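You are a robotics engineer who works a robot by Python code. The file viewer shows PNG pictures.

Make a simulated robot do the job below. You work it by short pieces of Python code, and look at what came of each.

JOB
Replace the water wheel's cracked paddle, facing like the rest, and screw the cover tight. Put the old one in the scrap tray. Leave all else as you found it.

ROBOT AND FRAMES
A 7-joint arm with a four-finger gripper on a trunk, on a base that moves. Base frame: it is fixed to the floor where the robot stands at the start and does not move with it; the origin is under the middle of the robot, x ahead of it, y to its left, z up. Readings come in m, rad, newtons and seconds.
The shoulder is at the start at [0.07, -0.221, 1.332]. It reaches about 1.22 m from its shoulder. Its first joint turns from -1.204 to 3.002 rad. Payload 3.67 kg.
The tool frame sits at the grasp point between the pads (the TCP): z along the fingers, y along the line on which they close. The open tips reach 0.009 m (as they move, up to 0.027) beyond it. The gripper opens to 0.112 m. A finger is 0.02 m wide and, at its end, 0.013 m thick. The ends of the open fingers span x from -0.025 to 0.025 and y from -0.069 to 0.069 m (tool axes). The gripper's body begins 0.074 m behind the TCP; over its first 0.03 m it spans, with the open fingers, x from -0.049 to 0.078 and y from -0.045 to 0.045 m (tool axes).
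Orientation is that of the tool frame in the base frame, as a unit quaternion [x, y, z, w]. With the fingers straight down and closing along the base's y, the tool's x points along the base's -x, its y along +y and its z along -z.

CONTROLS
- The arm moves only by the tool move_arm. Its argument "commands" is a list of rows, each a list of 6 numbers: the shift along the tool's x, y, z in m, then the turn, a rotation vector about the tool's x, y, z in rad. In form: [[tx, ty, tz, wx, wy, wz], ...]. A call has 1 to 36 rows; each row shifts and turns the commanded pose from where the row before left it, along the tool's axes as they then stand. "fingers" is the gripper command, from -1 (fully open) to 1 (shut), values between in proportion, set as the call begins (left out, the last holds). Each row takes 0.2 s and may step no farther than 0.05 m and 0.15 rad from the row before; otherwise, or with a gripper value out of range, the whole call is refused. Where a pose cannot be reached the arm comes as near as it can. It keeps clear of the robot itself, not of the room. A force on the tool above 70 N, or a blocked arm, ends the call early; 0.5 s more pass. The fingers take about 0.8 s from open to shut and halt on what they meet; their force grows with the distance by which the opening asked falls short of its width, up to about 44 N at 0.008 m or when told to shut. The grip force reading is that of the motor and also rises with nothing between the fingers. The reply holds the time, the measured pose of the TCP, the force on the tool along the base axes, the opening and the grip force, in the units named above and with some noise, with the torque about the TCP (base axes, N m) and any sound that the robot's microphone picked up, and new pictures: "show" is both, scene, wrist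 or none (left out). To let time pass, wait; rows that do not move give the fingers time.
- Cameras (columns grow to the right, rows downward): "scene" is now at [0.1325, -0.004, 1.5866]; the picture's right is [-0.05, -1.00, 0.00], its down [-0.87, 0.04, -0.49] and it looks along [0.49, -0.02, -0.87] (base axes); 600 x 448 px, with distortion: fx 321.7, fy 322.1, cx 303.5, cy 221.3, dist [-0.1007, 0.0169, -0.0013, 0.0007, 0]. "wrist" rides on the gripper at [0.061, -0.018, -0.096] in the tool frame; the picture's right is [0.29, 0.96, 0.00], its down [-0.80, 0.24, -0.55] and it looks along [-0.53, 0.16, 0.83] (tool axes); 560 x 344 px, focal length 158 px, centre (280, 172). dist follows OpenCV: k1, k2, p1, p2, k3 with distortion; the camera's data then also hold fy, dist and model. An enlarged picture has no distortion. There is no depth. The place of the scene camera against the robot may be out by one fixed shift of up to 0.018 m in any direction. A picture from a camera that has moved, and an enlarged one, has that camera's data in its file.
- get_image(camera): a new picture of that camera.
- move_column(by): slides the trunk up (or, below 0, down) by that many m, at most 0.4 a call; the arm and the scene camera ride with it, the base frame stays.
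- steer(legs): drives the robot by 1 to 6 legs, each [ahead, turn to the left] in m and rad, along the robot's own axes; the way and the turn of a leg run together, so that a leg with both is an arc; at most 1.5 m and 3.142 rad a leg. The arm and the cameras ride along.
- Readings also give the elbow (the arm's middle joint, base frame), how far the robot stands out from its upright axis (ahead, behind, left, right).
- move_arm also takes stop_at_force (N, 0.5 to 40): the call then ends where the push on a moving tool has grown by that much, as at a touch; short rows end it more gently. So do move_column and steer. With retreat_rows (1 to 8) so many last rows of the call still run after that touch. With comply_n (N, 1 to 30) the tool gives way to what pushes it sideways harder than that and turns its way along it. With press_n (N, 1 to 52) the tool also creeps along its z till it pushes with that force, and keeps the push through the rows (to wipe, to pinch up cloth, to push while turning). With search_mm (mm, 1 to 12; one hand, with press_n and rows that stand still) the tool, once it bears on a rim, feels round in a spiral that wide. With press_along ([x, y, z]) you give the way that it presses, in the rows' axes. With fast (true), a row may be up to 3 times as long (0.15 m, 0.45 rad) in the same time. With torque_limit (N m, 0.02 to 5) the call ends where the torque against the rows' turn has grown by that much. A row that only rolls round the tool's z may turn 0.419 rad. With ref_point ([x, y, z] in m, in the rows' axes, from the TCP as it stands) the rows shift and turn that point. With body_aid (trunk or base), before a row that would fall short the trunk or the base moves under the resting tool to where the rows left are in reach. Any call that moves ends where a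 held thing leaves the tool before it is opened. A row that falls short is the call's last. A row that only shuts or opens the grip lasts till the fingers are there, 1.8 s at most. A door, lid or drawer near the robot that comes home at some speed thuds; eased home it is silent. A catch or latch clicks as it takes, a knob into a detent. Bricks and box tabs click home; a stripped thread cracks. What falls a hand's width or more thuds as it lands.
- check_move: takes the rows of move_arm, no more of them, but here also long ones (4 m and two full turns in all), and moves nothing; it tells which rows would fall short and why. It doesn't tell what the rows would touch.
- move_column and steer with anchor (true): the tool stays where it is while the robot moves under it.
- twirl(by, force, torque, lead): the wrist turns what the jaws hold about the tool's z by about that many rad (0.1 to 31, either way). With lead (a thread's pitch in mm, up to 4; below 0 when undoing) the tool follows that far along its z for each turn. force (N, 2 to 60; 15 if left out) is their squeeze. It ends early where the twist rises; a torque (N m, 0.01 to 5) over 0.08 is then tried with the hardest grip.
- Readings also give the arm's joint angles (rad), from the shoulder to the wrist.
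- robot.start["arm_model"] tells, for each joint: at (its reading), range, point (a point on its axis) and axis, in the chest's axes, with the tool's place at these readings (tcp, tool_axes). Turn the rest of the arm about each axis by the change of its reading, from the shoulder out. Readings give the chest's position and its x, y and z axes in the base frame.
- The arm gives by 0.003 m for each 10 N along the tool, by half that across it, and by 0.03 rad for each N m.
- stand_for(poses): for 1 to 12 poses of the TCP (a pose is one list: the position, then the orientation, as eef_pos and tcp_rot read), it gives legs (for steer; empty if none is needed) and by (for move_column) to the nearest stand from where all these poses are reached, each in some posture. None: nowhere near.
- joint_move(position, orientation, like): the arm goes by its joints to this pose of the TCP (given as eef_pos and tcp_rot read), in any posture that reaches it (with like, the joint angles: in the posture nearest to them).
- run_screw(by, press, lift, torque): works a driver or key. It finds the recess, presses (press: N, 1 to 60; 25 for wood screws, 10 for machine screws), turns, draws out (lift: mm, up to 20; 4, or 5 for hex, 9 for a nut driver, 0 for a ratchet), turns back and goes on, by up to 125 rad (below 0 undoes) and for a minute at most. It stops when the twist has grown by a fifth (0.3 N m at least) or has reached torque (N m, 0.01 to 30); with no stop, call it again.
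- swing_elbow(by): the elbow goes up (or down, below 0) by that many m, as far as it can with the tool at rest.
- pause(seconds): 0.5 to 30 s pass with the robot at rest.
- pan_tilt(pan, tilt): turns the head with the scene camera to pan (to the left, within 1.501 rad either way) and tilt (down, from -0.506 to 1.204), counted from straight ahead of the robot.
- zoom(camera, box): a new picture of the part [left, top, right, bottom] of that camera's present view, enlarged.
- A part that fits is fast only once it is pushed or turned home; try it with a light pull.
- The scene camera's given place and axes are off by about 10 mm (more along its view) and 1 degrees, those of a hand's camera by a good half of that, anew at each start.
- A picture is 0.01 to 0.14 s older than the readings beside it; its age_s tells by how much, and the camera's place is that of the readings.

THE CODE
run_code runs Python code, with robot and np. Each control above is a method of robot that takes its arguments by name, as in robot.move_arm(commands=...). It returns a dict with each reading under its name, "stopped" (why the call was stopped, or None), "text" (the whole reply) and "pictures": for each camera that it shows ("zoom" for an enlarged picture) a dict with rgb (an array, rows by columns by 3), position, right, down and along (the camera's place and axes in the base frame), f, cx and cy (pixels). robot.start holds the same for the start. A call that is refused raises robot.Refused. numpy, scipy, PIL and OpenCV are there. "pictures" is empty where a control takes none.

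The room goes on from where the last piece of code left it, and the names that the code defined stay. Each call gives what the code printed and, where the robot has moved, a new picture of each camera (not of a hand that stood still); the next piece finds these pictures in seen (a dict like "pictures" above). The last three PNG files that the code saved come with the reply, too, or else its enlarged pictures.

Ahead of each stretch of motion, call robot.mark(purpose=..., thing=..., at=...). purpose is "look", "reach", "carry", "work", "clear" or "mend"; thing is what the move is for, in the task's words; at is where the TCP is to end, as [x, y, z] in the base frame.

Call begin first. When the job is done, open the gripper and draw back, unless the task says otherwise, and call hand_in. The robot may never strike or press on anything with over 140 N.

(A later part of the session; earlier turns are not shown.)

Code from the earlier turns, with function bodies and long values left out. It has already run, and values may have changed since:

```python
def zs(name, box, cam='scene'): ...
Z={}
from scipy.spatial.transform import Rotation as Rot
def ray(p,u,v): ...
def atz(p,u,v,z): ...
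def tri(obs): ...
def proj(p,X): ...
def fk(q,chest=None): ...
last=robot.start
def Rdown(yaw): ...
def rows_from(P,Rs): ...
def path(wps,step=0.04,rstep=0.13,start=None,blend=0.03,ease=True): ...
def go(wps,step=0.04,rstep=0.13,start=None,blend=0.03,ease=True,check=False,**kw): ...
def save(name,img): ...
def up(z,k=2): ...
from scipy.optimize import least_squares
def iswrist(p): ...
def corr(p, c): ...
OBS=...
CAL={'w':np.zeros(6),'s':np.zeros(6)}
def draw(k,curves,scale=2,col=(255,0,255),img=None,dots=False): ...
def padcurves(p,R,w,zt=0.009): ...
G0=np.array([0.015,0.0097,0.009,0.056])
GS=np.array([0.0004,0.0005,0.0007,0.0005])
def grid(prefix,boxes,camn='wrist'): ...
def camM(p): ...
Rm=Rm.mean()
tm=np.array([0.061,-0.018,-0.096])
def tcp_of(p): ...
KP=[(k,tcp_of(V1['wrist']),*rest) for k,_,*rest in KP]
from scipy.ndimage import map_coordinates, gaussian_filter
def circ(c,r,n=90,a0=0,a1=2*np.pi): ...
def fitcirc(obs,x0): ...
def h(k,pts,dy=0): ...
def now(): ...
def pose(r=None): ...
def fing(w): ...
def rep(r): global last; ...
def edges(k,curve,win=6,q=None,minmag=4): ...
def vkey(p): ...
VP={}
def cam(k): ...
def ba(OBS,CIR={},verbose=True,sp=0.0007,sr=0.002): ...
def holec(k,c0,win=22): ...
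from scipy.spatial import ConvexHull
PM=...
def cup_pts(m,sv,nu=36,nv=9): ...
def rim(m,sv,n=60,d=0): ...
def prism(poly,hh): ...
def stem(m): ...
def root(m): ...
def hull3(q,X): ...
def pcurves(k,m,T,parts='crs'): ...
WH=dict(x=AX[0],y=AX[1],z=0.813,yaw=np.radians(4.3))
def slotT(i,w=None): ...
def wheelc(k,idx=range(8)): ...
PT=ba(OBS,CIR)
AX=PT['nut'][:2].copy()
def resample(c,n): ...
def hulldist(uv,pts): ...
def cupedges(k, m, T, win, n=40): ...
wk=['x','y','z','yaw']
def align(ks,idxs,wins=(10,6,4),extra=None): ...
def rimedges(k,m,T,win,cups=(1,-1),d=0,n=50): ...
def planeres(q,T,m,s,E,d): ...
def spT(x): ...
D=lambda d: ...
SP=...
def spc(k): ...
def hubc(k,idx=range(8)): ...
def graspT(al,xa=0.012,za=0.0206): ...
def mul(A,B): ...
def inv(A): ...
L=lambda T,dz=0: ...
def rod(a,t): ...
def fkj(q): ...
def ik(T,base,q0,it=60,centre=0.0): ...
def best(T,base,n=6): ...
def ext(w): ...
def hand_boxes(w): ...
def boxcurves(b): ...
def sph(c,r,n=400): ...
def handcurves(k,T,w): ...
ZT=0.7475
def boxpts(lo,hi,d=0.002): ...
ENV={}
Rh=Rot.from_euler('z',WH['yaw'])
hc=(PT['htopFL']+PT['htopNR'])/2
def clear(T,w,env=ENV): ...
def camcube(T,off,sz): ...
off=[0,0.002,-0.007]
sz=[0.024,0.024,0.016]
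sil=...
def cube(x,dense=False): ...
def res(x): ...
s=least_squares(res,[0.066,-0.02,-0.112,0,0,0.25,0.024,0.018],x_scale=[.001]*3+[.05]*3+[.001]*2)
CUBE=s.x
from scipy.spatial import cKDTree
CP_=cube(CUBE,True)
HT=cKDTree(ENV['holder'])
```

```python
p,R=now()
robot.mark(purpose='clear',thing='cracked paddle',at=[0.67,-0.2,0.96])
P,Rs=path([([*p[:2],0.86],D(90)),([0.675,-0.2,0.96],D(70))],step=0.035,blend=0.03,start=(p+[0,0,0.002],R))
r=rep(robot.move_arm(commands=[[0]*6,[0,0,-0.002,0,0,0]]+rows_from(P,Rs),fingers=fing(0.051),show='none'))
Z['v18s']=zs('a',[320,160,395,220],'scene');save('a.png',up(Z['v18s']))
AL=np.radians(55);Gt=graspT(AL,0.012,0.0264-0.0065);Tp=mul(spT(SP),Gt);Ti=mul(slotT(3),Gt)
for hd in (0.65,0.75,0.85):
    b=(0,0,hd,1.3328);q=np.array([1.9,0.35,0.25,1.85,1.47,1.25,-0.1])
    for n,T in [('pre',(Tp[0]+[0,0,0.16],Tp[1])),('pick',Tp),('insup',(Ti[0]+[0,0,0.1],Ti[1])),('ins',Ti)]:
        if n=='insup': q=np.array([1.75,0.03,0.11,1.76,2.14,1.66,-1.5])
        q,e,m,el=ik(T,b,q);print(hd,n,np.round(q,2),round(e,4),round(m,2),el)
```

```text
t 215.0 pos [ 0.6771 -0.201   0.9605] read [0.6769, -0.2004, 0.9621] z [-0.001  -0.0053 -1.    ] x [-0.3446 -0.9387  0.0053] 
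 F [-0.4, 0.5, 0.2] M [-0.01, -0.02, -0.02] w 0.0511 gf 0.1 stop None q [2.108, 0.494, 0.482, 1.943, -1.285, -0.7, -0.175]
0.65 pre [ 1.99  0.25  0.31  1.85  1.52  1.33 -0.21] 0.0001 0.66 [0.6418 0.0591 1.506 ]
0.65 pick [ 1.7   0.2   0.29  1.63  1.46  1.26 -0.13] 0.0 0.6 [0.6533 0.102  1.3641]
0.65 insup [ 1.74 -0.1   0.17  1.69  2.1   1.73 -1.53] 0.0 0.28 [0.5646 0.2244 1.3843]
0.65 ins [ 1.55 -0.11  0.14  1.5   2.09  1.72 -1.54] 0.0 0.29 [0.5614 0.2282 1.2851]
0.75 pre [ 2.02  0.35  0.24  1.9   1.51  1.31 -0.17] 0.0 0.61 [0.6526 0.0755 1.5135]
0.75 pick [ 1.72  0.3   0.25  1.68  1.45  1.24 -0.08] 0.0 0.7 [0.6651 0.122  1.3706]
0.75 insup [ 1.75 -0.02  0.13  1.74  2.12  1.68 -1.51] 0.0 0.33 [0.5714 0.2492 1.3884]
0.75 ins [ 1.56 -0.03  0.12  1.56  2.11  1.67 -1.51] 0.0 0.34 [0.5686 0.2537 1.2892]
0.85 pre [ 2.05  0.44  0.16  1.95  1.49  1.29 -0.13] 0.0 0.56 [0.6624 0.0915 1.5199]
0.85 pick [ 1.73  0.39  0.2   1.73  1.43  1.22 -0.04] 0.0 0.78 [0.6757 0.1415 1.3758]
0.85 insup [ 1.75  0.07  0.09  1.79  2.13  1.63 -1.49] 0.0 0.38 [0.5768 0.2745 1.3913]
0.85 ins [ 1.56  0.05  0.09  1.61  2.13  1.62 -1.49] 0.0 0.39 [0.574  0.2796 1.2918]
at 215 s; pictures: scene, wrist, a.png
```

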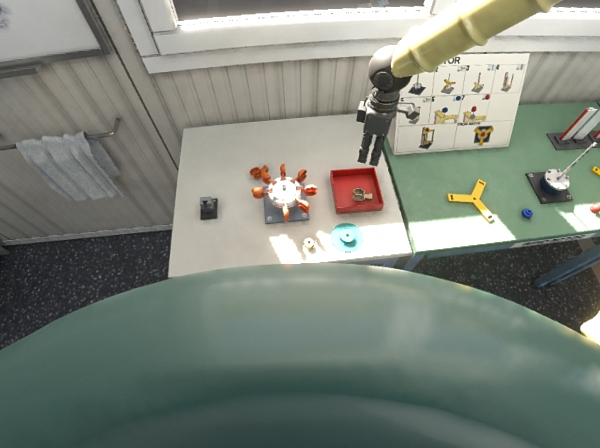

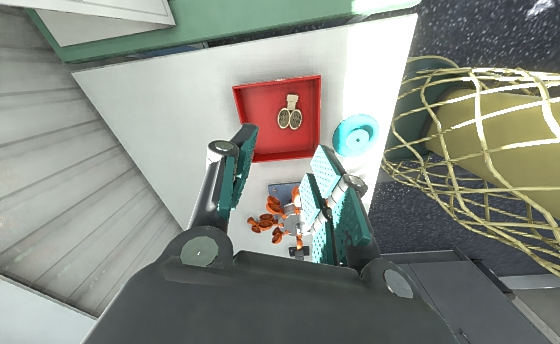

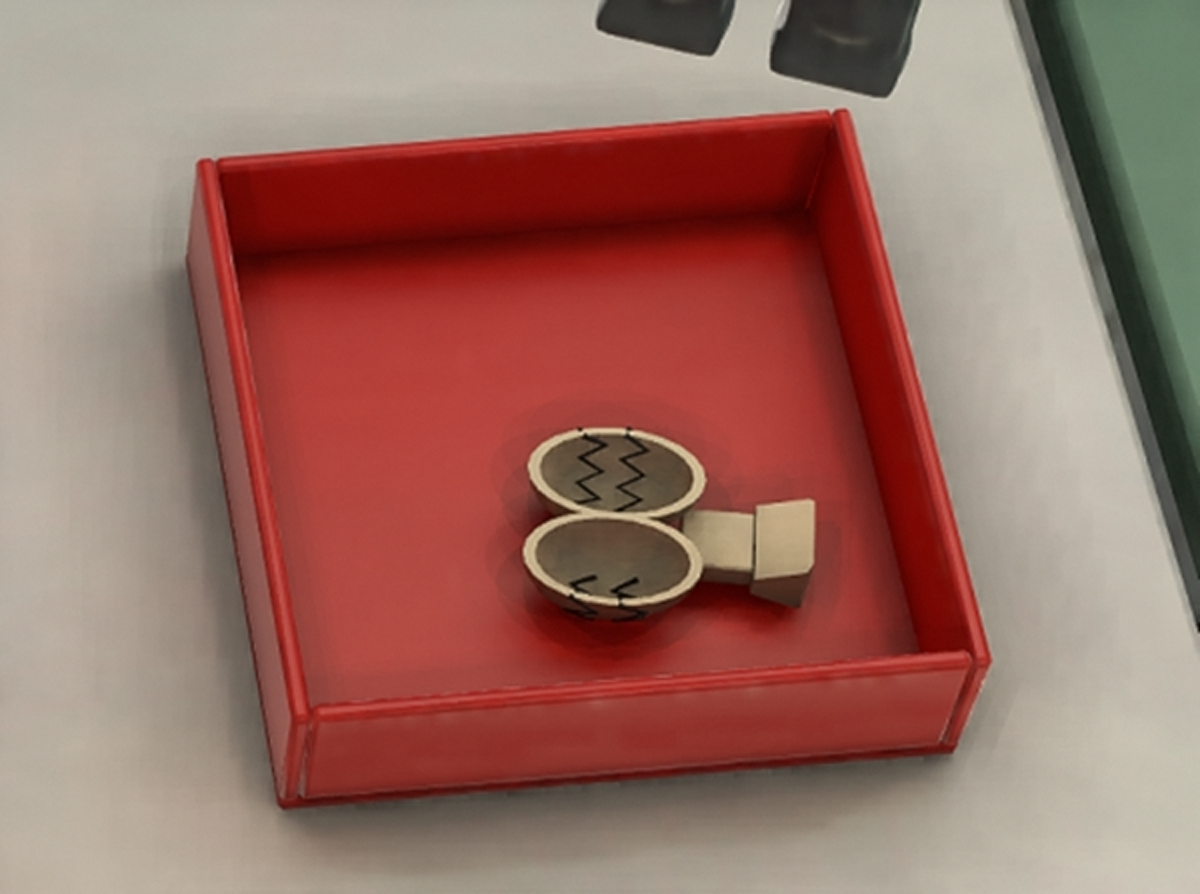

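```python
Z['v18w']=zs('a',[262,168,308,206],'scene')
PRE=(Tp[0]+[-0.01,0.013,0.15],Tp[1])
robot.mark(purpose='reach',thing='spare paddle',at=list(PRE[0]))
r=rep(robot.steer(legs=[[0,0.78]]));print(r['text'])
def basenow(r=None):
    r=r or last;ch=np.array(r['chest axes']);return (r['chest position'][0],r['chest position'][1],np.arctan2(ch[0][1],ch[0][0]),r['chest position'][2])
b=basenow();print(b)
q0=np.array(r['joint angles']);q1,e,m,el=ik(PRE,b,[2.02,0.35,0.24,1.9,1.51,1.31,-0.17]);print(q1,e,m)
def fkb(q,b):
    p,R,_,P=fkj(q);Rb=Rot.from_euler('z',b[2]);return Rb.apply(p)+[b[0],b[1],b[3]],Rb*Rot.from_matrix(R)
for t in np.linspace(0,1,11):
    T=fkb(q0+(q1-q0)*t,b);print(round(t,1),T[0],T[1].as_matrix()[:,2],clear(T,0.051))
```

```text
t 217.6 pos [0.6183 0.3408 0.961 ] read [0.6188, 0.3397, 0.9605] z [ 0.0035 -0.0046 -1.    ] x [ 0.4256 -0.9049  0.0056] 
 F [0.1, -0.1, -1.0] M [0.03, 0.03, 0.0] w 0.0511 gf 0.0 stop None q [2.108, 0.492, 0.48, 1.943, -1.283, -0.698, -0.175]
time: 217.6
eef_pos: [0.6188, 0.3397, 0.9605]
tcp_rot: [0.844, -0.536, 0.002, 0.001]
force: [0.1, -0.1, -1.0]
moment: [0.03, 0.03, 0.0]
gripper_width: 0.0511
grip_force: 0.0
joint angles: [2.108, 0.492, 0.48, 1.943, -1.283, -0.698, -0.175]
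elbow: [0.6652, 0.0268, 1.5438]
trunk travel left (down, up): [-0.782, 0.058]
robot x, y, heading: [-0.0025, 0.0022, 0.793]
stands out: [0.742, 0.28, 0.3, 0.546]
chest position: [0.0003, 0.0007, 1.3342]
chest axes: [[0.7027, 0.7115, 0.0], [-0.7115, 0.7027, 0.0008], [0.0006, -0.0006, 1.0]]
head pan, tilt: [-0.049, 1.056]
(0.0003, 0.0007, np.float64(0.7916206824342137), 1.3342)
[ 2.0026  0.3636  0.227   1.9076  1.5135  1.3088 -0.1318] 5.242475830792838e-07 0.6057036199466852
0.0 [0.6174 0.341  0.9608] [ 0.0042 -0.005  -1.    ] {}
0.1 [0.58   0.3673 0.9525] [-0.1739  0.1356 -0.9754] {}
0.2 [0.5659 0.4002 0.9517] [-0.2466  0.3072 -0.9191] {}
0.3 [0.5774 0.4303 0.9518] [-0.2039  0.4678 -0.86  ] {}
0.4 [0.6111 0.4475 0.9485] [-0.0611  0.5719 -0.8181] {}
0.5 [0.6588 0.4436 0.9402] [ 0.1448  0.5819 -0.8003] {}
0.6 [0.7092 0.4143 0.9285] [ 0.3632  0.4784 -0.7996] {}
0.7 [0.7508 0.3607 0.9174] [ 0.5411  0.266  -0.7978] {}
0.8 [0.7737 0.2891 0.912 ] [ 0.6349 -0.0263 -0.7721] {}
0.9 [0.7726 0.2101 0.9169] [ 0.6202 -0.3509 -0.7016] {}
1.0 [0.7475 0.1362 0.935 ] [ 0.4964 -0.6516 -0.5736] {}
at 218 s; pictures: scene, wrist, 191_zoom.png
```

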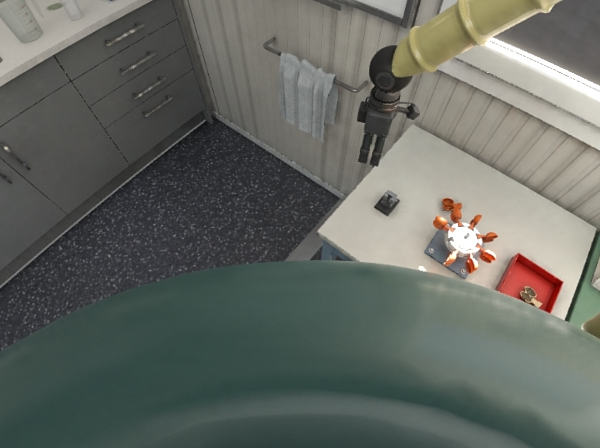

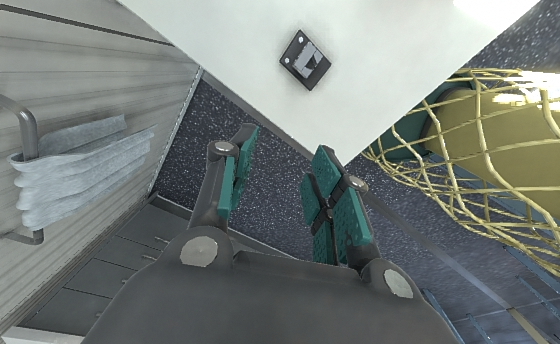

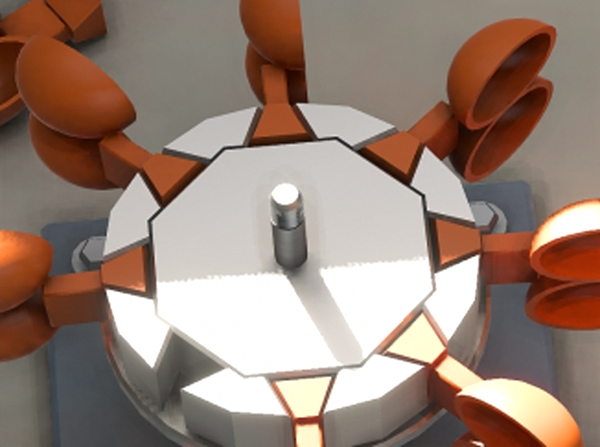

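```python
Z['v19_h']=zs('a',[258,28,352,92],'wrist');Z['v19s']=zs('a',[420,190,510,280],'scene')
hp=[[PT[n]] for n in ('hbolt','htopFL','htopFR','htopNR','htopNRi')]
save('a.png',draw('v19_h',hp));save('b.png',draw('v19s',wheelc('v19s')+spc('v19s')))
robot.mark(purpose='reach',thing='spare paddle',at=list(PRE[0]))
r=rep(robot.joint_move(position=list(map(float,PRE[0])),orientation=list(map(float,PRE[1].as_quat())),like=list(map(float,q1))));print(r['text'])
Z['v20']=robot.get_image(camera='wrist')['pictures']['wrist']
print(proj(cam('v20'),np.array([SP[:3],[*AX,0.82]])))
save('c.png',draw('v20',wheelc('v20')+spc('v20')))
```

```text
t 222.7 pos [0.7468 0.1362 0.9344] read [0.7477, 0.1372, 0.9341] z [ 0.501  -0.6464 -0.5755] x [-0.3503  0.4566 -0.8178] 
 F [0.1, 0.1, 0.8] M [-0.02, 0.02, 0.03] w 0.0511 gf 0.0 stop None q [2.005, 0.358, 0.223, 1.911, 1.511, 1.302, -0.129]
time: 222.7
eef_pos: [0.7477, 0.1372, 0.9341]
tcp_rot: [0.392, 0.796, -0.202, 0.414]
force: [0.1, 0.1, 0.8]
moment: [-0.02, 0.02, 0.03]
gripper_width: 0.0511
grip_force: 0.0
joint angles: [2.005, 0.358, 0.223, 1.911, 1.511, 1.302, -0.129]
elbow: [0.6529, 0.0965, 1.5076]
trunk travel left (down, up): [-0.782, 0.058]
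robot x, y, heading: [-0.0025, 0.0022, 0.791]
stands out: [0.702, 0.28, 0.3, 0.48]
chest position: [0.0006, 0.0003, 1.3336]
chest axes: [[0.7035, 0.7107, -0.0003], [-0.7107, 0.7035, 0.0003], [0.0004, -0.0001, 1.0]]
head pan, tilt: [-0.049, 1.056]
[[318.3964   7.3701]
 [147.2728   6.7461]]
at 223 s; pictures: scene, wrist, a.png, b.png, c.png
```

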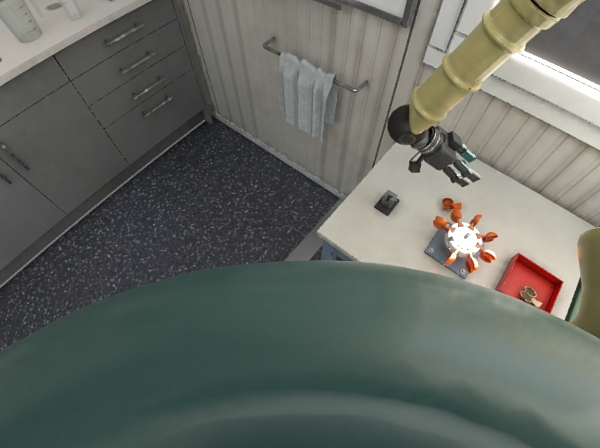

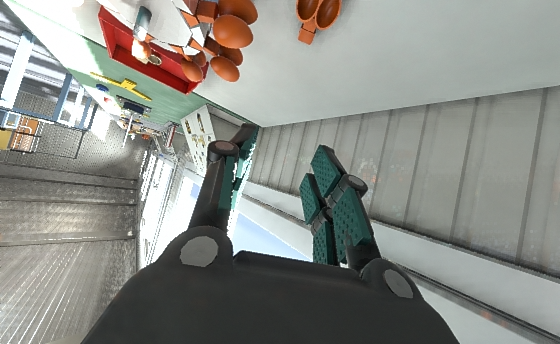

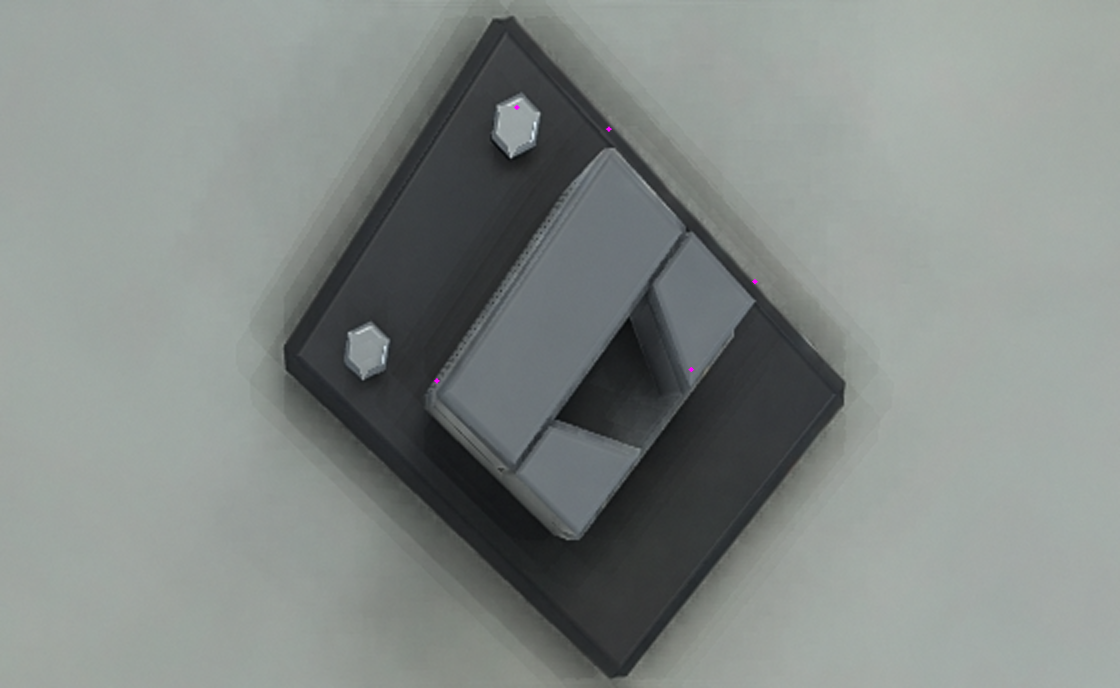

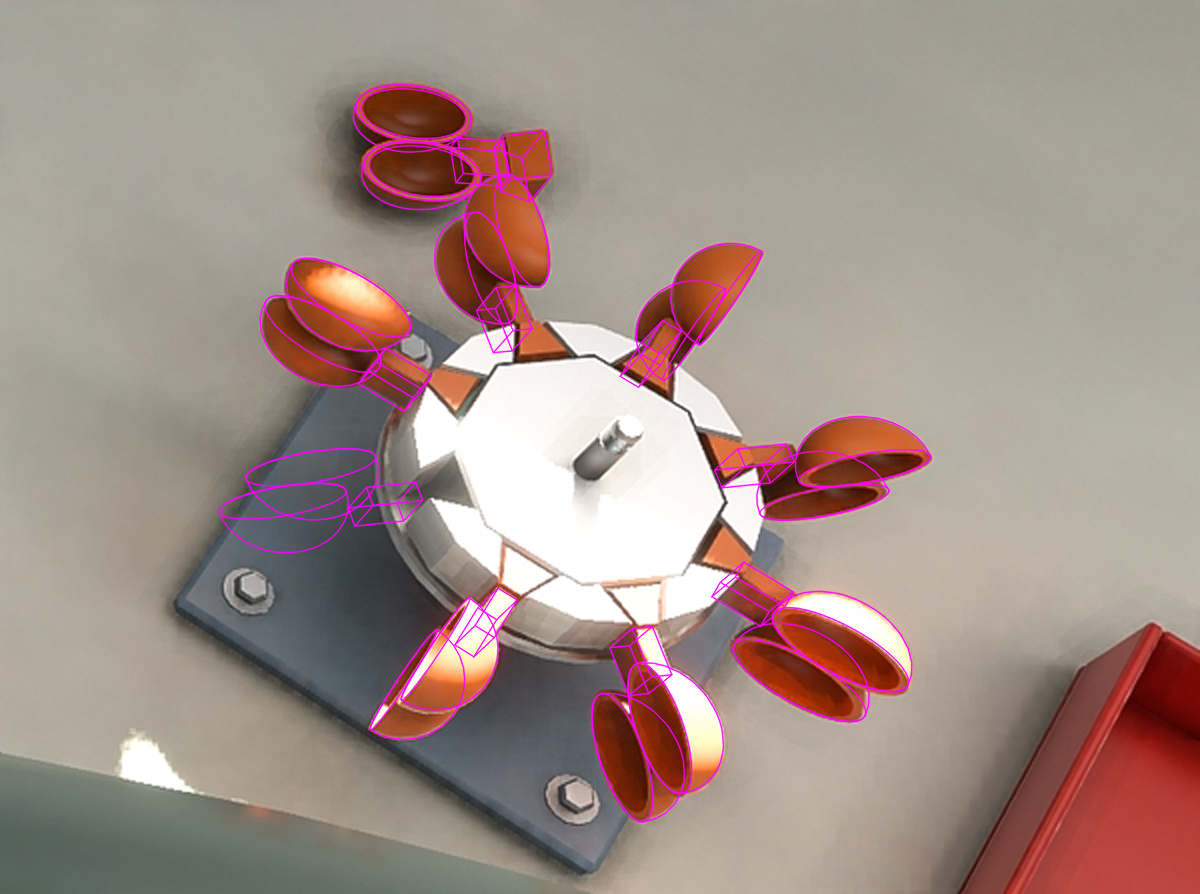

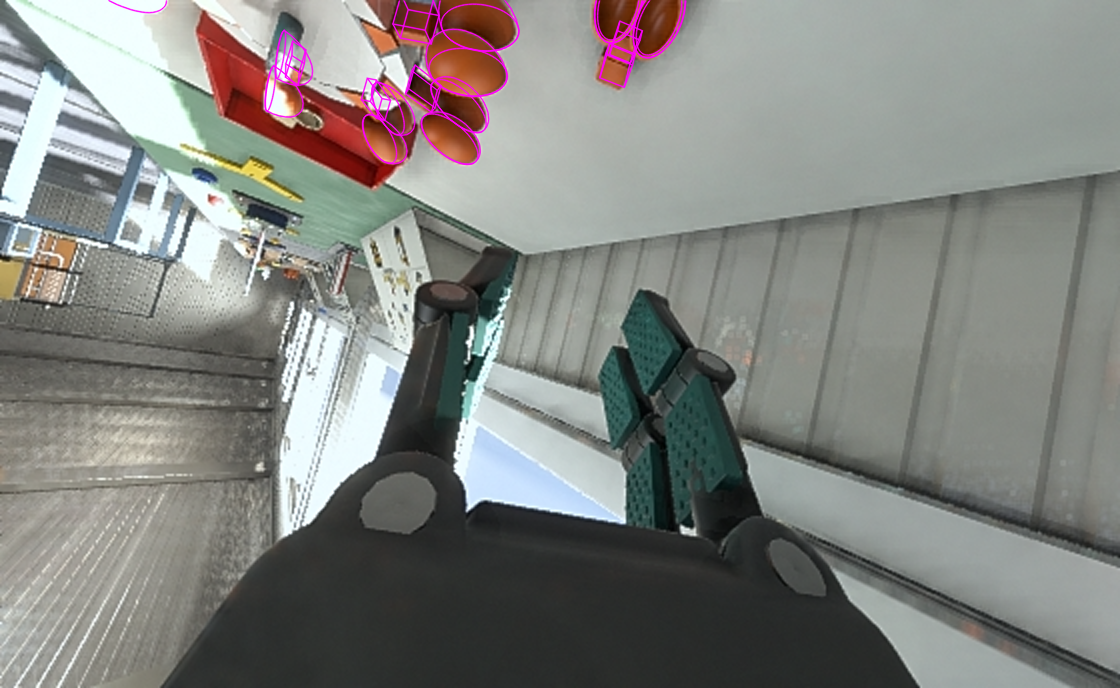

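```python
Z['v20_w']=zs('a',[170,0,310,86],'wrist');Z['v20_sp']=zs('a',[272,0,366,58],'wrist')
MID=(Tp[0]+[-0.003,0.004,0.045],Tp[1])
for t in np.linspace(0,1,7): print(clear((PRE[0]+(MID[0]-PRE[0])*t,Tp[1]),0.051))
for t in np.linspace(0,1,5): 
    T=(MID[0]+(Tp[0]-MID[0])*t,Tp[1]);print(clear(T,0.051),HT.query(T[0]+T[1].apply(CP_))[0].min())
go([MID],check=True,step=0.02)
```

```text
{}
{}
{}
{'pad1': (np.float64(24.4), 'distal1-1')}
{'pad1': (np.float64(13.7), 'distal1-1')}
{'pad1': (np.float64(11.7), 'distal1-1')}
{'pad1': (np.float64(11.7), 'distal1-1')}
{'pad1': (np.float64(11.7), 'distal1-1')} 0.02866833914666602
{'pad1': (np.float64(10.6), 'knuck-1-1'), 'holder': (np.float64(23.8), 'cam')} 0.019258347974029557
{'pad1': (np.float64(5.8), 'knuck-1-1'), 'holder': (np.float64(15.3), 'cam'), 'plate': (np.float64(17.6), 'distal1-1'), 'table': (np.float64(24.6), 'distal11')} 0.013230239564571067
{'pad1': (np.float64(3.7), 'knuck-1-1'), 'holder': (np.float64(6.8), 'cam'), 'plate': (np.float64(11.8), 'distal1-1'), 'table': (np.float64(13.3), 'distal11')} 0.009949861806133893
{'table': (np.float64(2.1), 'distal11'), 'holder': (np.float64(4.6), 'cam'), 'pad1': (np.float64(4.7), 'knuck-1-1'), 'plate': (np.float64(10.3), 'distal1-1'), 'table2': (np.float64(21.2), 'cam')} 0.0074777217791178584
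7 every row is in reach
at 223 s; pictures: scene, wrist, 201_zoom.png, 202_zoom.png
```

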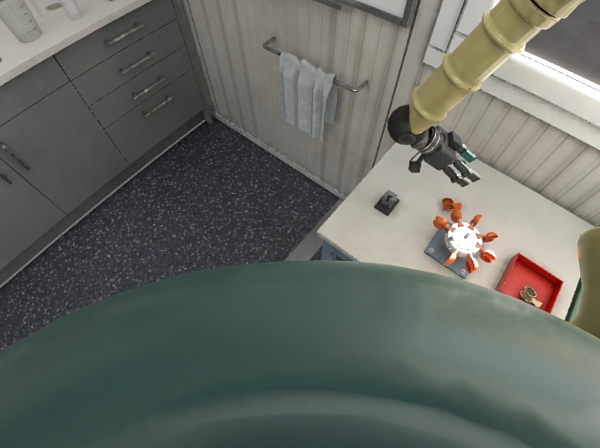

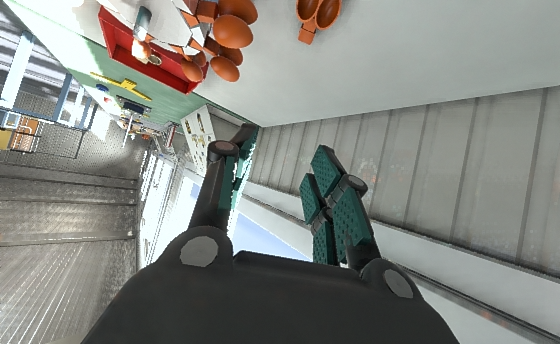

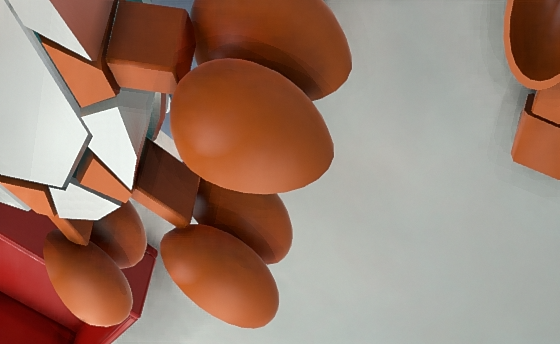

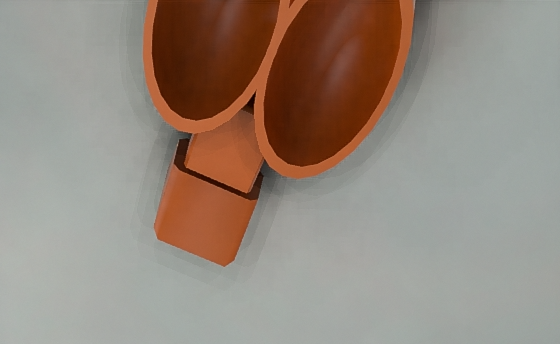

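```python
robot.mark(purpose='reach',thing='spare paddle',at=list(Tp[0]))
r=go([MID],step=0.02,show='none')
q=cam(robot.get_image(camera='wrist')['pictures']['wrist']);u,v=proj(q,SP[:3])[0];print(u,v)
Z['v21_sp']=zs('a',[int(u-50),int(v-26),int(u+44),int(v+32)],'wrist');Z['v21']=zs('a',[130,30,400,200],'wrist');Z['v21s']=zs('a',[415,165,495,245],'scene')
T=now()
save('a.png',draw('v21_sp',spc('v21_sp')));save('b.png',draw('v21',spc('v21')+wheelc('v21',[0,1,2])+padcurves(*T,0.0511,ext(0.0511))));save('c.png',draw('v21s',spc('v21s')+padcurves(*T,0.0511,ext(0.0511))))
```

```text
t 224.5 pos [0.7556 0.1268 0.8296] read [0.7559, 0.1268, 0.8283] z [ 0.4927 -0.6543 -0.5737] x [-0.3448  0.4585 -0.8191] 
 F [0.1, -0.8, -0.3] M [-0.02, 0.04, 0.02] w 0.0511 gf 0.0 stop None q [1.806, 0.339, 0.222, 1.768, 1.468, 1.25, -0.077]
296.08053323351345 103.38075911321468
at 225 s; pictures: scene, wrist, a.png, b.png, c.png
```

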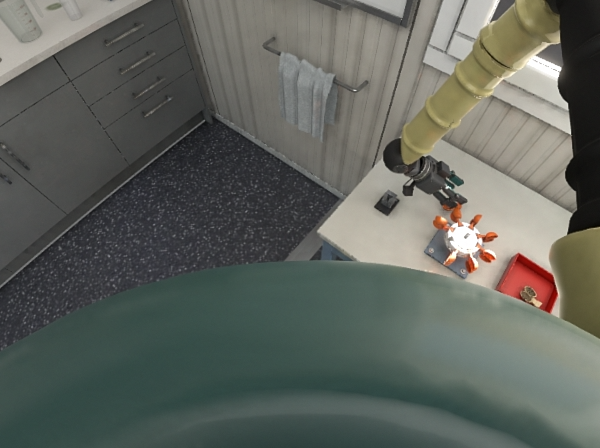

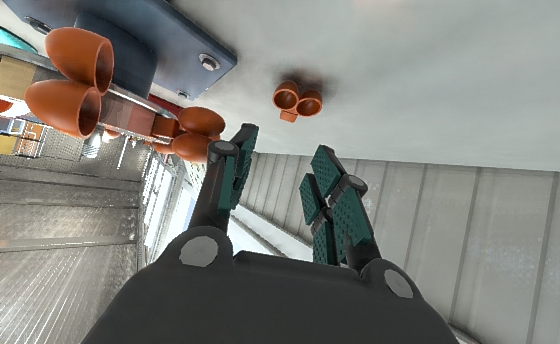

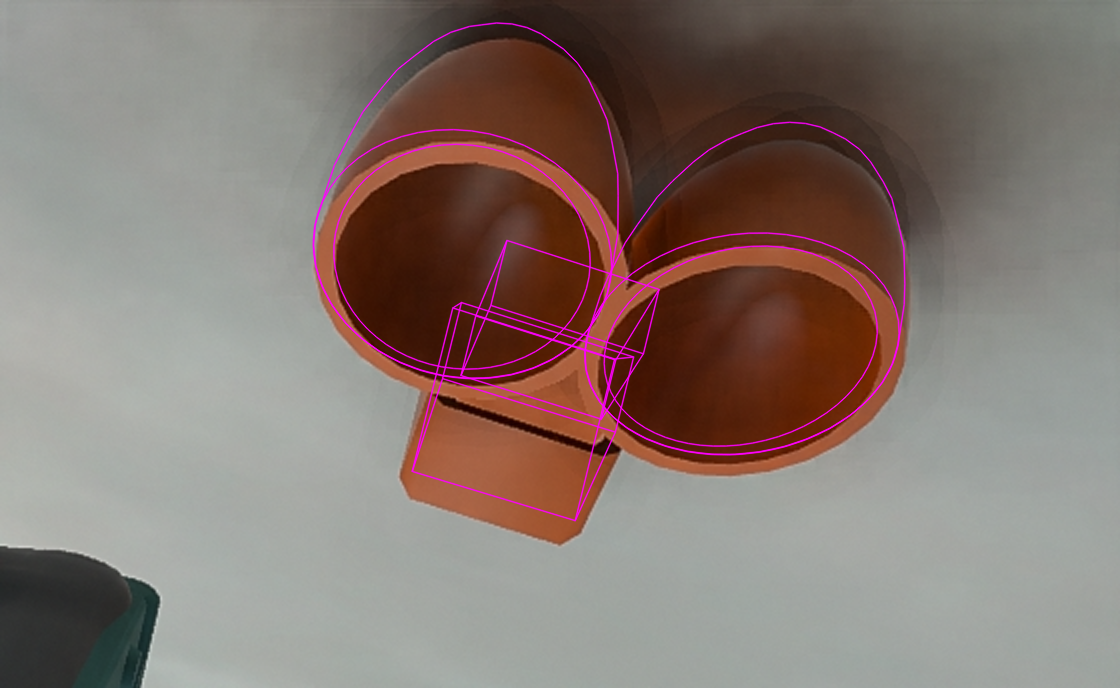

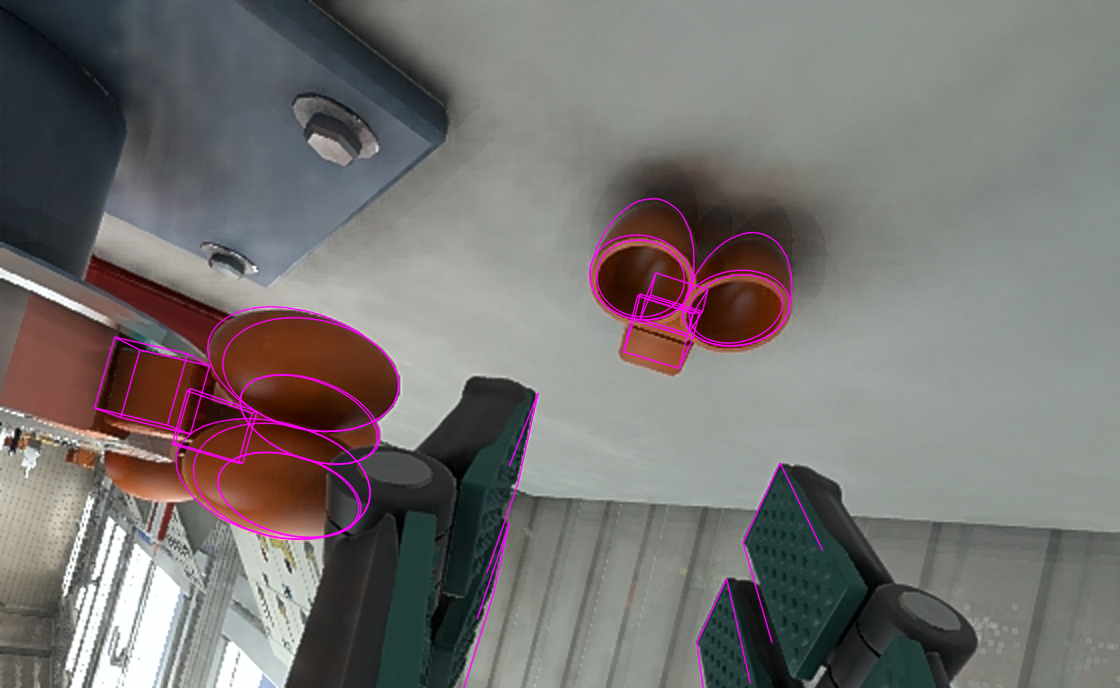

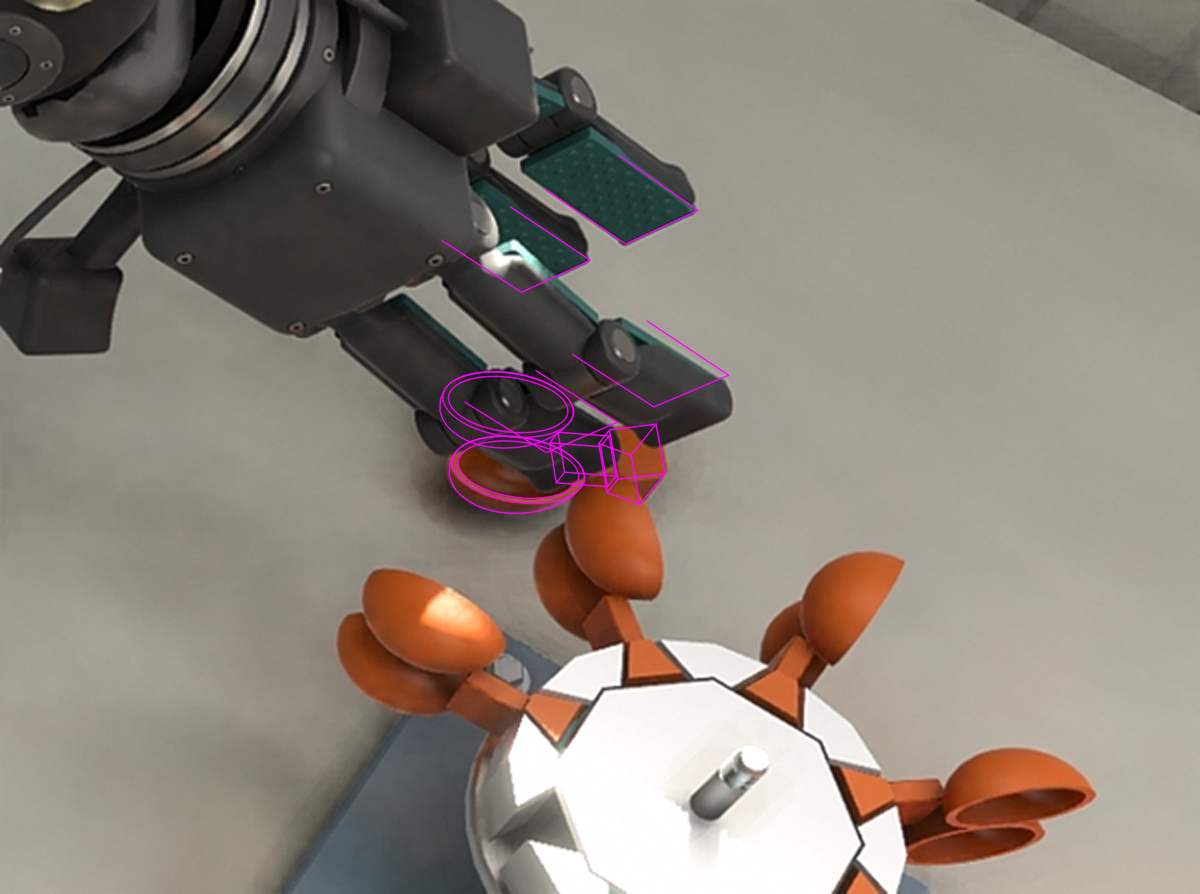

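```python
def shape(m,s,th,ph,d):
    return np.c_[m['rc']+(m['a']-d*m['d'])*np.cos(ph)*np.cos(th),-(m['n0']-m['c']*np.sin(ph)),s*m['v0']+(m['b']-d*m['d'])*np.cos(ph)*np.sin(th)]
TH,PH=[a.ravel() for a in np.meshgrid(np.linspace(0,2*np.pi,72,endpoint=False),np.linspace(0,np.pi/2,25))]
def search(img,uv,n,win,pol=None,minmag=5):
    s=np.arange(-win-1,win+1.01,0.25);xy=uv[:,None]+s[None,:,None]*n[:,None]
    ok=(xy.min((1,2))>1)&(xy[...,0].max(1)<img.shape[1]-2)&(xy[...,1].max(1)<img.shape[0]-2)
    v=np.stack([map_coordinates(img[...,c],[xy[...,1],xy[...,0]],order=1,mode='nearest') for c in range(3)],-1)
    dv=(v[:,8:]-v[:,:-8])/2;d=np.linalg.norm(dv,axis=-1) if pol is None else dv@np.array(pol)
    j=d.argmax(1);ok&=(d.max(1)>minmag)&(j>0)&(j<d.shape[1]-1)
    return xy[np.arange(len(uv)),j+4],ok
SM={}
def sm(k):
    if k not in SM: SM[k]=gaussian_filter(Z[k]['rgb'].astype(np.float32),(0.7,0.7,0))
    return SM[k]
def meas(k,T,m,win,inner=False,q=None,N=36,occ=None):
    q=q or cam(k);img=sm(k);p,R=T;out=[]
    U={s:proj(q,p+R.apply(shape(m,s,TH,PH,0))) for s in (1,-1)}
    st=proj(q,p+R.apply(np.vstack(stem(m)+root(m))))
    ang=np.linspace(0,2*np.pi,N,endpoint=False);nn=np.c_[np.cos(ang),np.sin(ang)]
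    for s in (1,-1):
        i=np.unique((U[s]@nn.T).argmax(0),return_index=True);n=nn[i[1]];i=i[0]
        # normals from the outline itself
        H=ConvexHull(U[s]);n=np.array([H.equations[(H.simplices==a).any(1),:2].mean(0) if (H.simplices==a).any() else b for a,b in zip(i,n)]);n/=np.linalg.norm(n,axis=1)[:,None]
        E,ok=search(img,U[s][i],n,win);ok&=(hulldist(U[-s],E)>3)&(hulldist(st,E)>2)
        if occ is not None: ok&=occ(E)
        out.append(np.c_[np.full(len(i),s),TH[i],PH[i],np.zeros(len(i)),n,E][ok])
        if inner:
            th=np.linspace(0,2*np.pi,N,endpoint=False);z=th*0
            uv=proj(q,p+R.apply(shape(m,s,th,z,1)));t=np.roll(uv,-1,0)-np.roll(uv,1,0);n=np.c_[-t[:,1],t[:,0]];n/=np.linalg.norm(n,axis=1)[:,None];n*=np.sign(((uv-uv.mean(0))*n).sum())
            E,ok=search(img,uv,n,win,pol=[0.8,0.55,0.25])
            if occ is not None: ok&=occ(E)
            out.append(np.c_[np.full(N,s),th,z,z+1,n,E][ok])
    return np.vstack(out)
VW=[('v4_2',[7,0,1]),('v4',[2,7]),('v4_0',[8]),('s_wheel',[0,2,4,5,6,7]),('spare',[8,1]),('v1_b',[2]),('v1_a',[4]),('v1_c',[0,1,2,8]),('v2_3',[4,5]),('v2_2',[1,8]),('w_spare',[1,2,8]),
('v5_w',[0,1,2]),('v5_sp',[8]),('v7_w',[0,1,2]),('v7_sp',[8]),('v10_w',[0,1,7,6]),('v10_sp2',[8]),('v12_w',[0,1,7,6]),('v12_sp',[8]),('v14_w',[1,2,4,5]),('v14_2',[2]),('v8_w',[4,5]),('v19s',[0,1,2,5,6,7,8]),('v20_w',[0,1,2]),('v20_sp',[8]),('v21_sp',[8]),('v21',[1])]
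OBS2={n:[o for o in OBS[n]] for n in ['hbolt','htopFL','htopFR','htopNR','htopNRi','nut','nut2','boltNL']}
OBS2['hbolt'].append(('v19_h',258.5,63));OBS2['htopFL'].append(('v19_h',219,199));OBS2['htopFR'].append(('v19_h',305,74));OBS2['htopNR'].append(('v19_h',377,151));OBS2['htopNRi'].append(('v19_h',346,194))
sk=['a','b','c','rc','n0','v0','d']
def bigba(win):
    global SP
    M={k:[(i,meas(k,spT(SP) if i==8 else slotT(i),PM,win*min(1.5,max(0.6,Z[k]['f']/935 if iswrist(Z[k]) else 0.8)),inner=i==8)) for i in idx] for k,idx in VW}
    allk=set(M)|{k for o in OBS2.values() for k,_,_ in o};views=sorted({vkey(Z[k]) for k in allk});vi={k:views.index(vkey(Z[k])) for k in allk}
    wv=np.array([v[2]<1.25 for v in views]);sig=np.where(wv[:,None],np.r_[[0.0006]*3,[0.002]*3],np.r_[[0.0002]*3,[0.0003]*3])
    names=list(OBS2);o1=33;o2=o1+6*len(views)
    def res(x):
        cw,cs,g=x[:6],x[6:12],x[12:16];m=dict(PM,**dict(zip(sk,x[16:23])));w=dict(zip(wk,x[23:27]));sp=x[27:33];vp=x[o1:o2].reshape(-1,6)
        Rs=Rot.from_euler('z',sp[3])*Rot.from_euler('y',sp[4])*Rot.from_euler('x',-np.pi/2+sp[5])
        TT=[slotT(i,w) for i in range(8)]+[(sp[:3]-Rs.apply([m['rc'],-m['n0'],0]),Rs)];TT=[(p,R.as_matrix()) for p,R in TT]
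        out=[cw[:3]/0.005,cw[3:]/0.009,cs[:3]/0.011,cs[3:]/0.016,(g-G0)/GS,(vp/sig).ravel(),[sp[5]/0.002]];Q={}
        for k,(p,R),sx,e,sy,u,v,sg in KP:
            if iswrist(Z[k]): out.append((proj(corr(Z[k],cw),p+R.apply([sx*(g[0]+e*g[1]),sy*g[3],g[2]]))[0]-[u,v])/sg)
        def gq(k):
            j=vi[k]
            if j not in Q: Q[j]=corr(corr(Z[k],cw if wv[j] else cs),vp[j])
            return dict(Q[j],f=Z[k]['f'],cx=Z[k]['cx'],cy=Z[k]['cy'])
        for i,n in enumerate(names):
            for k,u,v in OBS2[n]: out.append(rob((proj(gq(k),x[o2+3*i:o2+3+3*i])[0]-[u,v])/1.5,2))
        for k in M:
            q=gq(k)
            for i,A in M[k]:
                if len(A): out.append(rob(((proj(q,TT[i][0]+shape(m,*A[:,:4].T)@TT[i][1].T)-A[:,6:8])*A[:,4:6]).sum(1),1.0)/2.0)
        return np.concatenate(out)
    x0=np.r_[CAL['w'],CAL['s'],G0,[PM[k] for k in sk],[WH[k] for k in wk],SP,np.concatenate([VP.get(v,np.zeros(6)) for v in views]),np.concatenate([PT[n] for n in names])]
    s=least_squares(res,x0,x_scale=0.001,max_nfev=12);x=s.x;sd=np.sqrt(np.diag(np.linalg.inv(s.jac.T@s.jac)))
    CAL['w'],CAL['s']=x[:6],x[6:12];PM.update(zip(sk,x[16:23]));WH.update(zip(wk,x[23:27]));SP=x[27:33].copy()
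    for i,v in enumerate(views): VP[v]=x[o1+6*i:o1+6+6*i]
    for i,n in enumerate(names): PT[n]=x[o2+3*i:o2+3+3*i]
    print('cost',round(2*s.cost),len(s.fun),'\n w',x[:6],sd[:6],'\n s',x[6:12],'g',x[12:16],'\n shape',x[16:23],'\n wheel',x[23:27],sd[23:27],'\n spare',SP[:3],np.degrees(SP[3:]),sd[27:33])
    return views
def rob(r,c): return np.sign(r)*c*np.sqrt(np.log1p((r/c)**2))
import time;t0=time.time()
# first pull the newest views onto the model
for key_,ks in (('v21',[('v21_sp',8)]),('v20',[('v20_w',0),('v20_w',1),('v20_w',2),('v20_sp',8)]),('v8',[('v8_w',4),('v8_w',5)])):
    key=vkey(Z[ks[0][0]])
    for win in (12,7,4):
        A=[(k,spT(SP) if i==8 else slotT(i)) for k,i in ks];A=[(k,T,meas(k,T,PM,win,inner=ks[j][1]==8)) for j,(k,T) in enumerate(A)]
        def res(x): return np.concatenate([x[:3]/0.001,x[3:]/0.003]+[rob(((proj(corr(corr(Z[k],CAL['w']),x),T[0]+T[1].apply(shape(PM,*a[:,:4].T)))-a[:,6:8])*a[:,4:6]).sum(1),2.0)/2 for k,T,a in A])
        VP[key]=least_squares(res,VP.get(key,np.zeros(6)),x_scale=0.001).x
    print(key_,VP[key])
views=bigba(5);print(time.time()-t0)
```

```text
v21 [-0.0001 -0.0012  0.0007  0.0024  0.0009 -0.0027]
v20 [ 0.0006 -0.0002 -0.0007  0.0006  0.0017 -0.0015]
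v8 [ 0.0006 -0.0002 -0.001  -0.0003  0.0021 -0.0013]
cost 430 2778 
 w [ 0.0002 -0.0039 -0.0055  0.0079 -0.0105 -0.0023] [0.0002 0.0003 0.0004 0.0011 0.0011 0.001 ] 
 s [ 0.0001  0.0085  0.0196 -0.0072 -0.0029  0.0001] g [0.015  0.0097 0.0085 0.0559] 
 shape [0.0175 0.0113 0.0147 0.0741 0.0083 0.0103 0.0019] 
 wheel [0.6522 0.0273 0.8129 0.0679] [0.0002 0.0002 0.0005 0.0033] 
 spare [0.7622 0.1162 0.7645] [126.3583   0.8872  -0.0365] [0.0003 0.0003 0.0005 0.0029 0.0039 0.0017]
32.162490129470825
at 225 s; pictures: none, as the robot has not moved
```

```python
views=bigba(3)
for v in views: print(np.array(v[:3]),VP[v])
AX=np.array([WH['x'],WH['y']])
T=now()
save('a.png',np.vstack([draw('v21_sp',spc('v21_sp')),draw('v20_sp',spc('v20_sp'))]));save('b.png',np.vstack([draw('v12_sp',spc('v12_sp')),draw('v7_sp',spc('v7_sp'))]))
def truetcp(k):
    # TCP pose as seen by the corrected view
    q=cam(k);Rc=Rm*Rot.from_rotvec(CAL['w'][3:]);pc=tm+Rm.apply(CAL['w'][:3])
    return mul((q['position'],Rot.from_matrix(camM(q))),inv((pc,Rc)))
Tt=truetcp('v21');print(T[0],Tt[0],(Tt[1]*T[1].inv()).as_rotvec())
```

```text
cost 319 2715 
 w [ 0.0002 -0.0039 -0.0056  0.0074 -0.0105 -0.0023] [0.0002 0.0003 0.0004 0.0011 0.0011 0.001 ] 
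 s [ 0.0002  0.0085  0.0195 -0.0072 -0.0031  0.0001] g [0.015  0.0097 0.0085 0.056 ] 
 shape [0.0176 0.0114 0.0147 0.0742 0.0083 0.0103 0.0019] 
 wheel [0.6522 0.0273 0.8129 0.0692] [0.0002 0.0002 0.0005 0.0034] 
 spare [0.7622 0.1162 0.7645] [126.2276   1.1549  -0.0491] [0.0003 0.0003 0.0005 0.0027 0.0036 0.0017]
[0.0967 0.0904 1.5895] [-0.0001  0.      0.     -0.     -0.0001 -0.    ]
[ 0.1325 -0.004   1.5866] [ 0.0001 -0.     -0.      0.      0.0001  0.    ]
[ 0.1326 -0.0043  1.5868] [ 0. -0.  0.  0.  0.  0.]
[0.3219 0.1969 1.1336] [ 0.0001  0.0007 -0.     -0.0026  0.     -0.0007]
[0.53   0.071  1.0331] [-0.0004 -0.0001 -0.0002 -0.0002 -0.0002  0.0012]
[ 0.5726 -0.0161  0.8843] [ 0.0003  0.     -0.0002 -0.      0.0006 -0.0003]
[0.5915 0.0108 0.9932] [ 0.0009 -0.001   0.0009  0.001   0.0005 -0.0005]
[0.594  0.0087 0.9606] [ 0.0006  0.0005 -0.     -0.001   0.0012  0.0007]
[0.6557 0.0508 0.9708] [-0.0005 -0.0003 -0.0004  0.0006 -0.0008 -0.0003]
[0.6602 0.2937 1.0574] [ 0.0001 -0.0003 -0.0002  0.0009  0.0004  0.0001]
[0.6631 0.2151 0.9397] [ 0.0003 -0.0001 -0.0001  0.0005  0.0009 -0.0004]
[0.6729 0.2068 0.8347] [-0.0006 -0.0007 -0.      0.0007 -0.0009 -0.0011]
[0.6752 0.0868 0.9745] [ 0.0008  0.0003  0.0004 -0.0004  0.0018 -0.0003]
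[0.679  0.0826 0.9675] [0.0003 0.0004 0.0001 0.0004 0.0013 0.0007]
[0.7125 0.0446 0.9646] [-0.0001  0.0006  0.0004 -0.001  -0.002   0.0003]
[0.7148 0.0212 0.9839] [-0.0002  0.0001 -0.0005  0.0004 -0.0002 -0.001 ]
[0.7178 0.0234 0.968 ] [-0.0005  0.0005 -0.0002  0.0002 -0.0013 -0.001 ]
[0.7556 0.1268 0.8296] [0.755  0.1263 0.829 ] [-0.0005  0.0012 -0.001 ]
at 225 s; pictures: a.png, b.png
```

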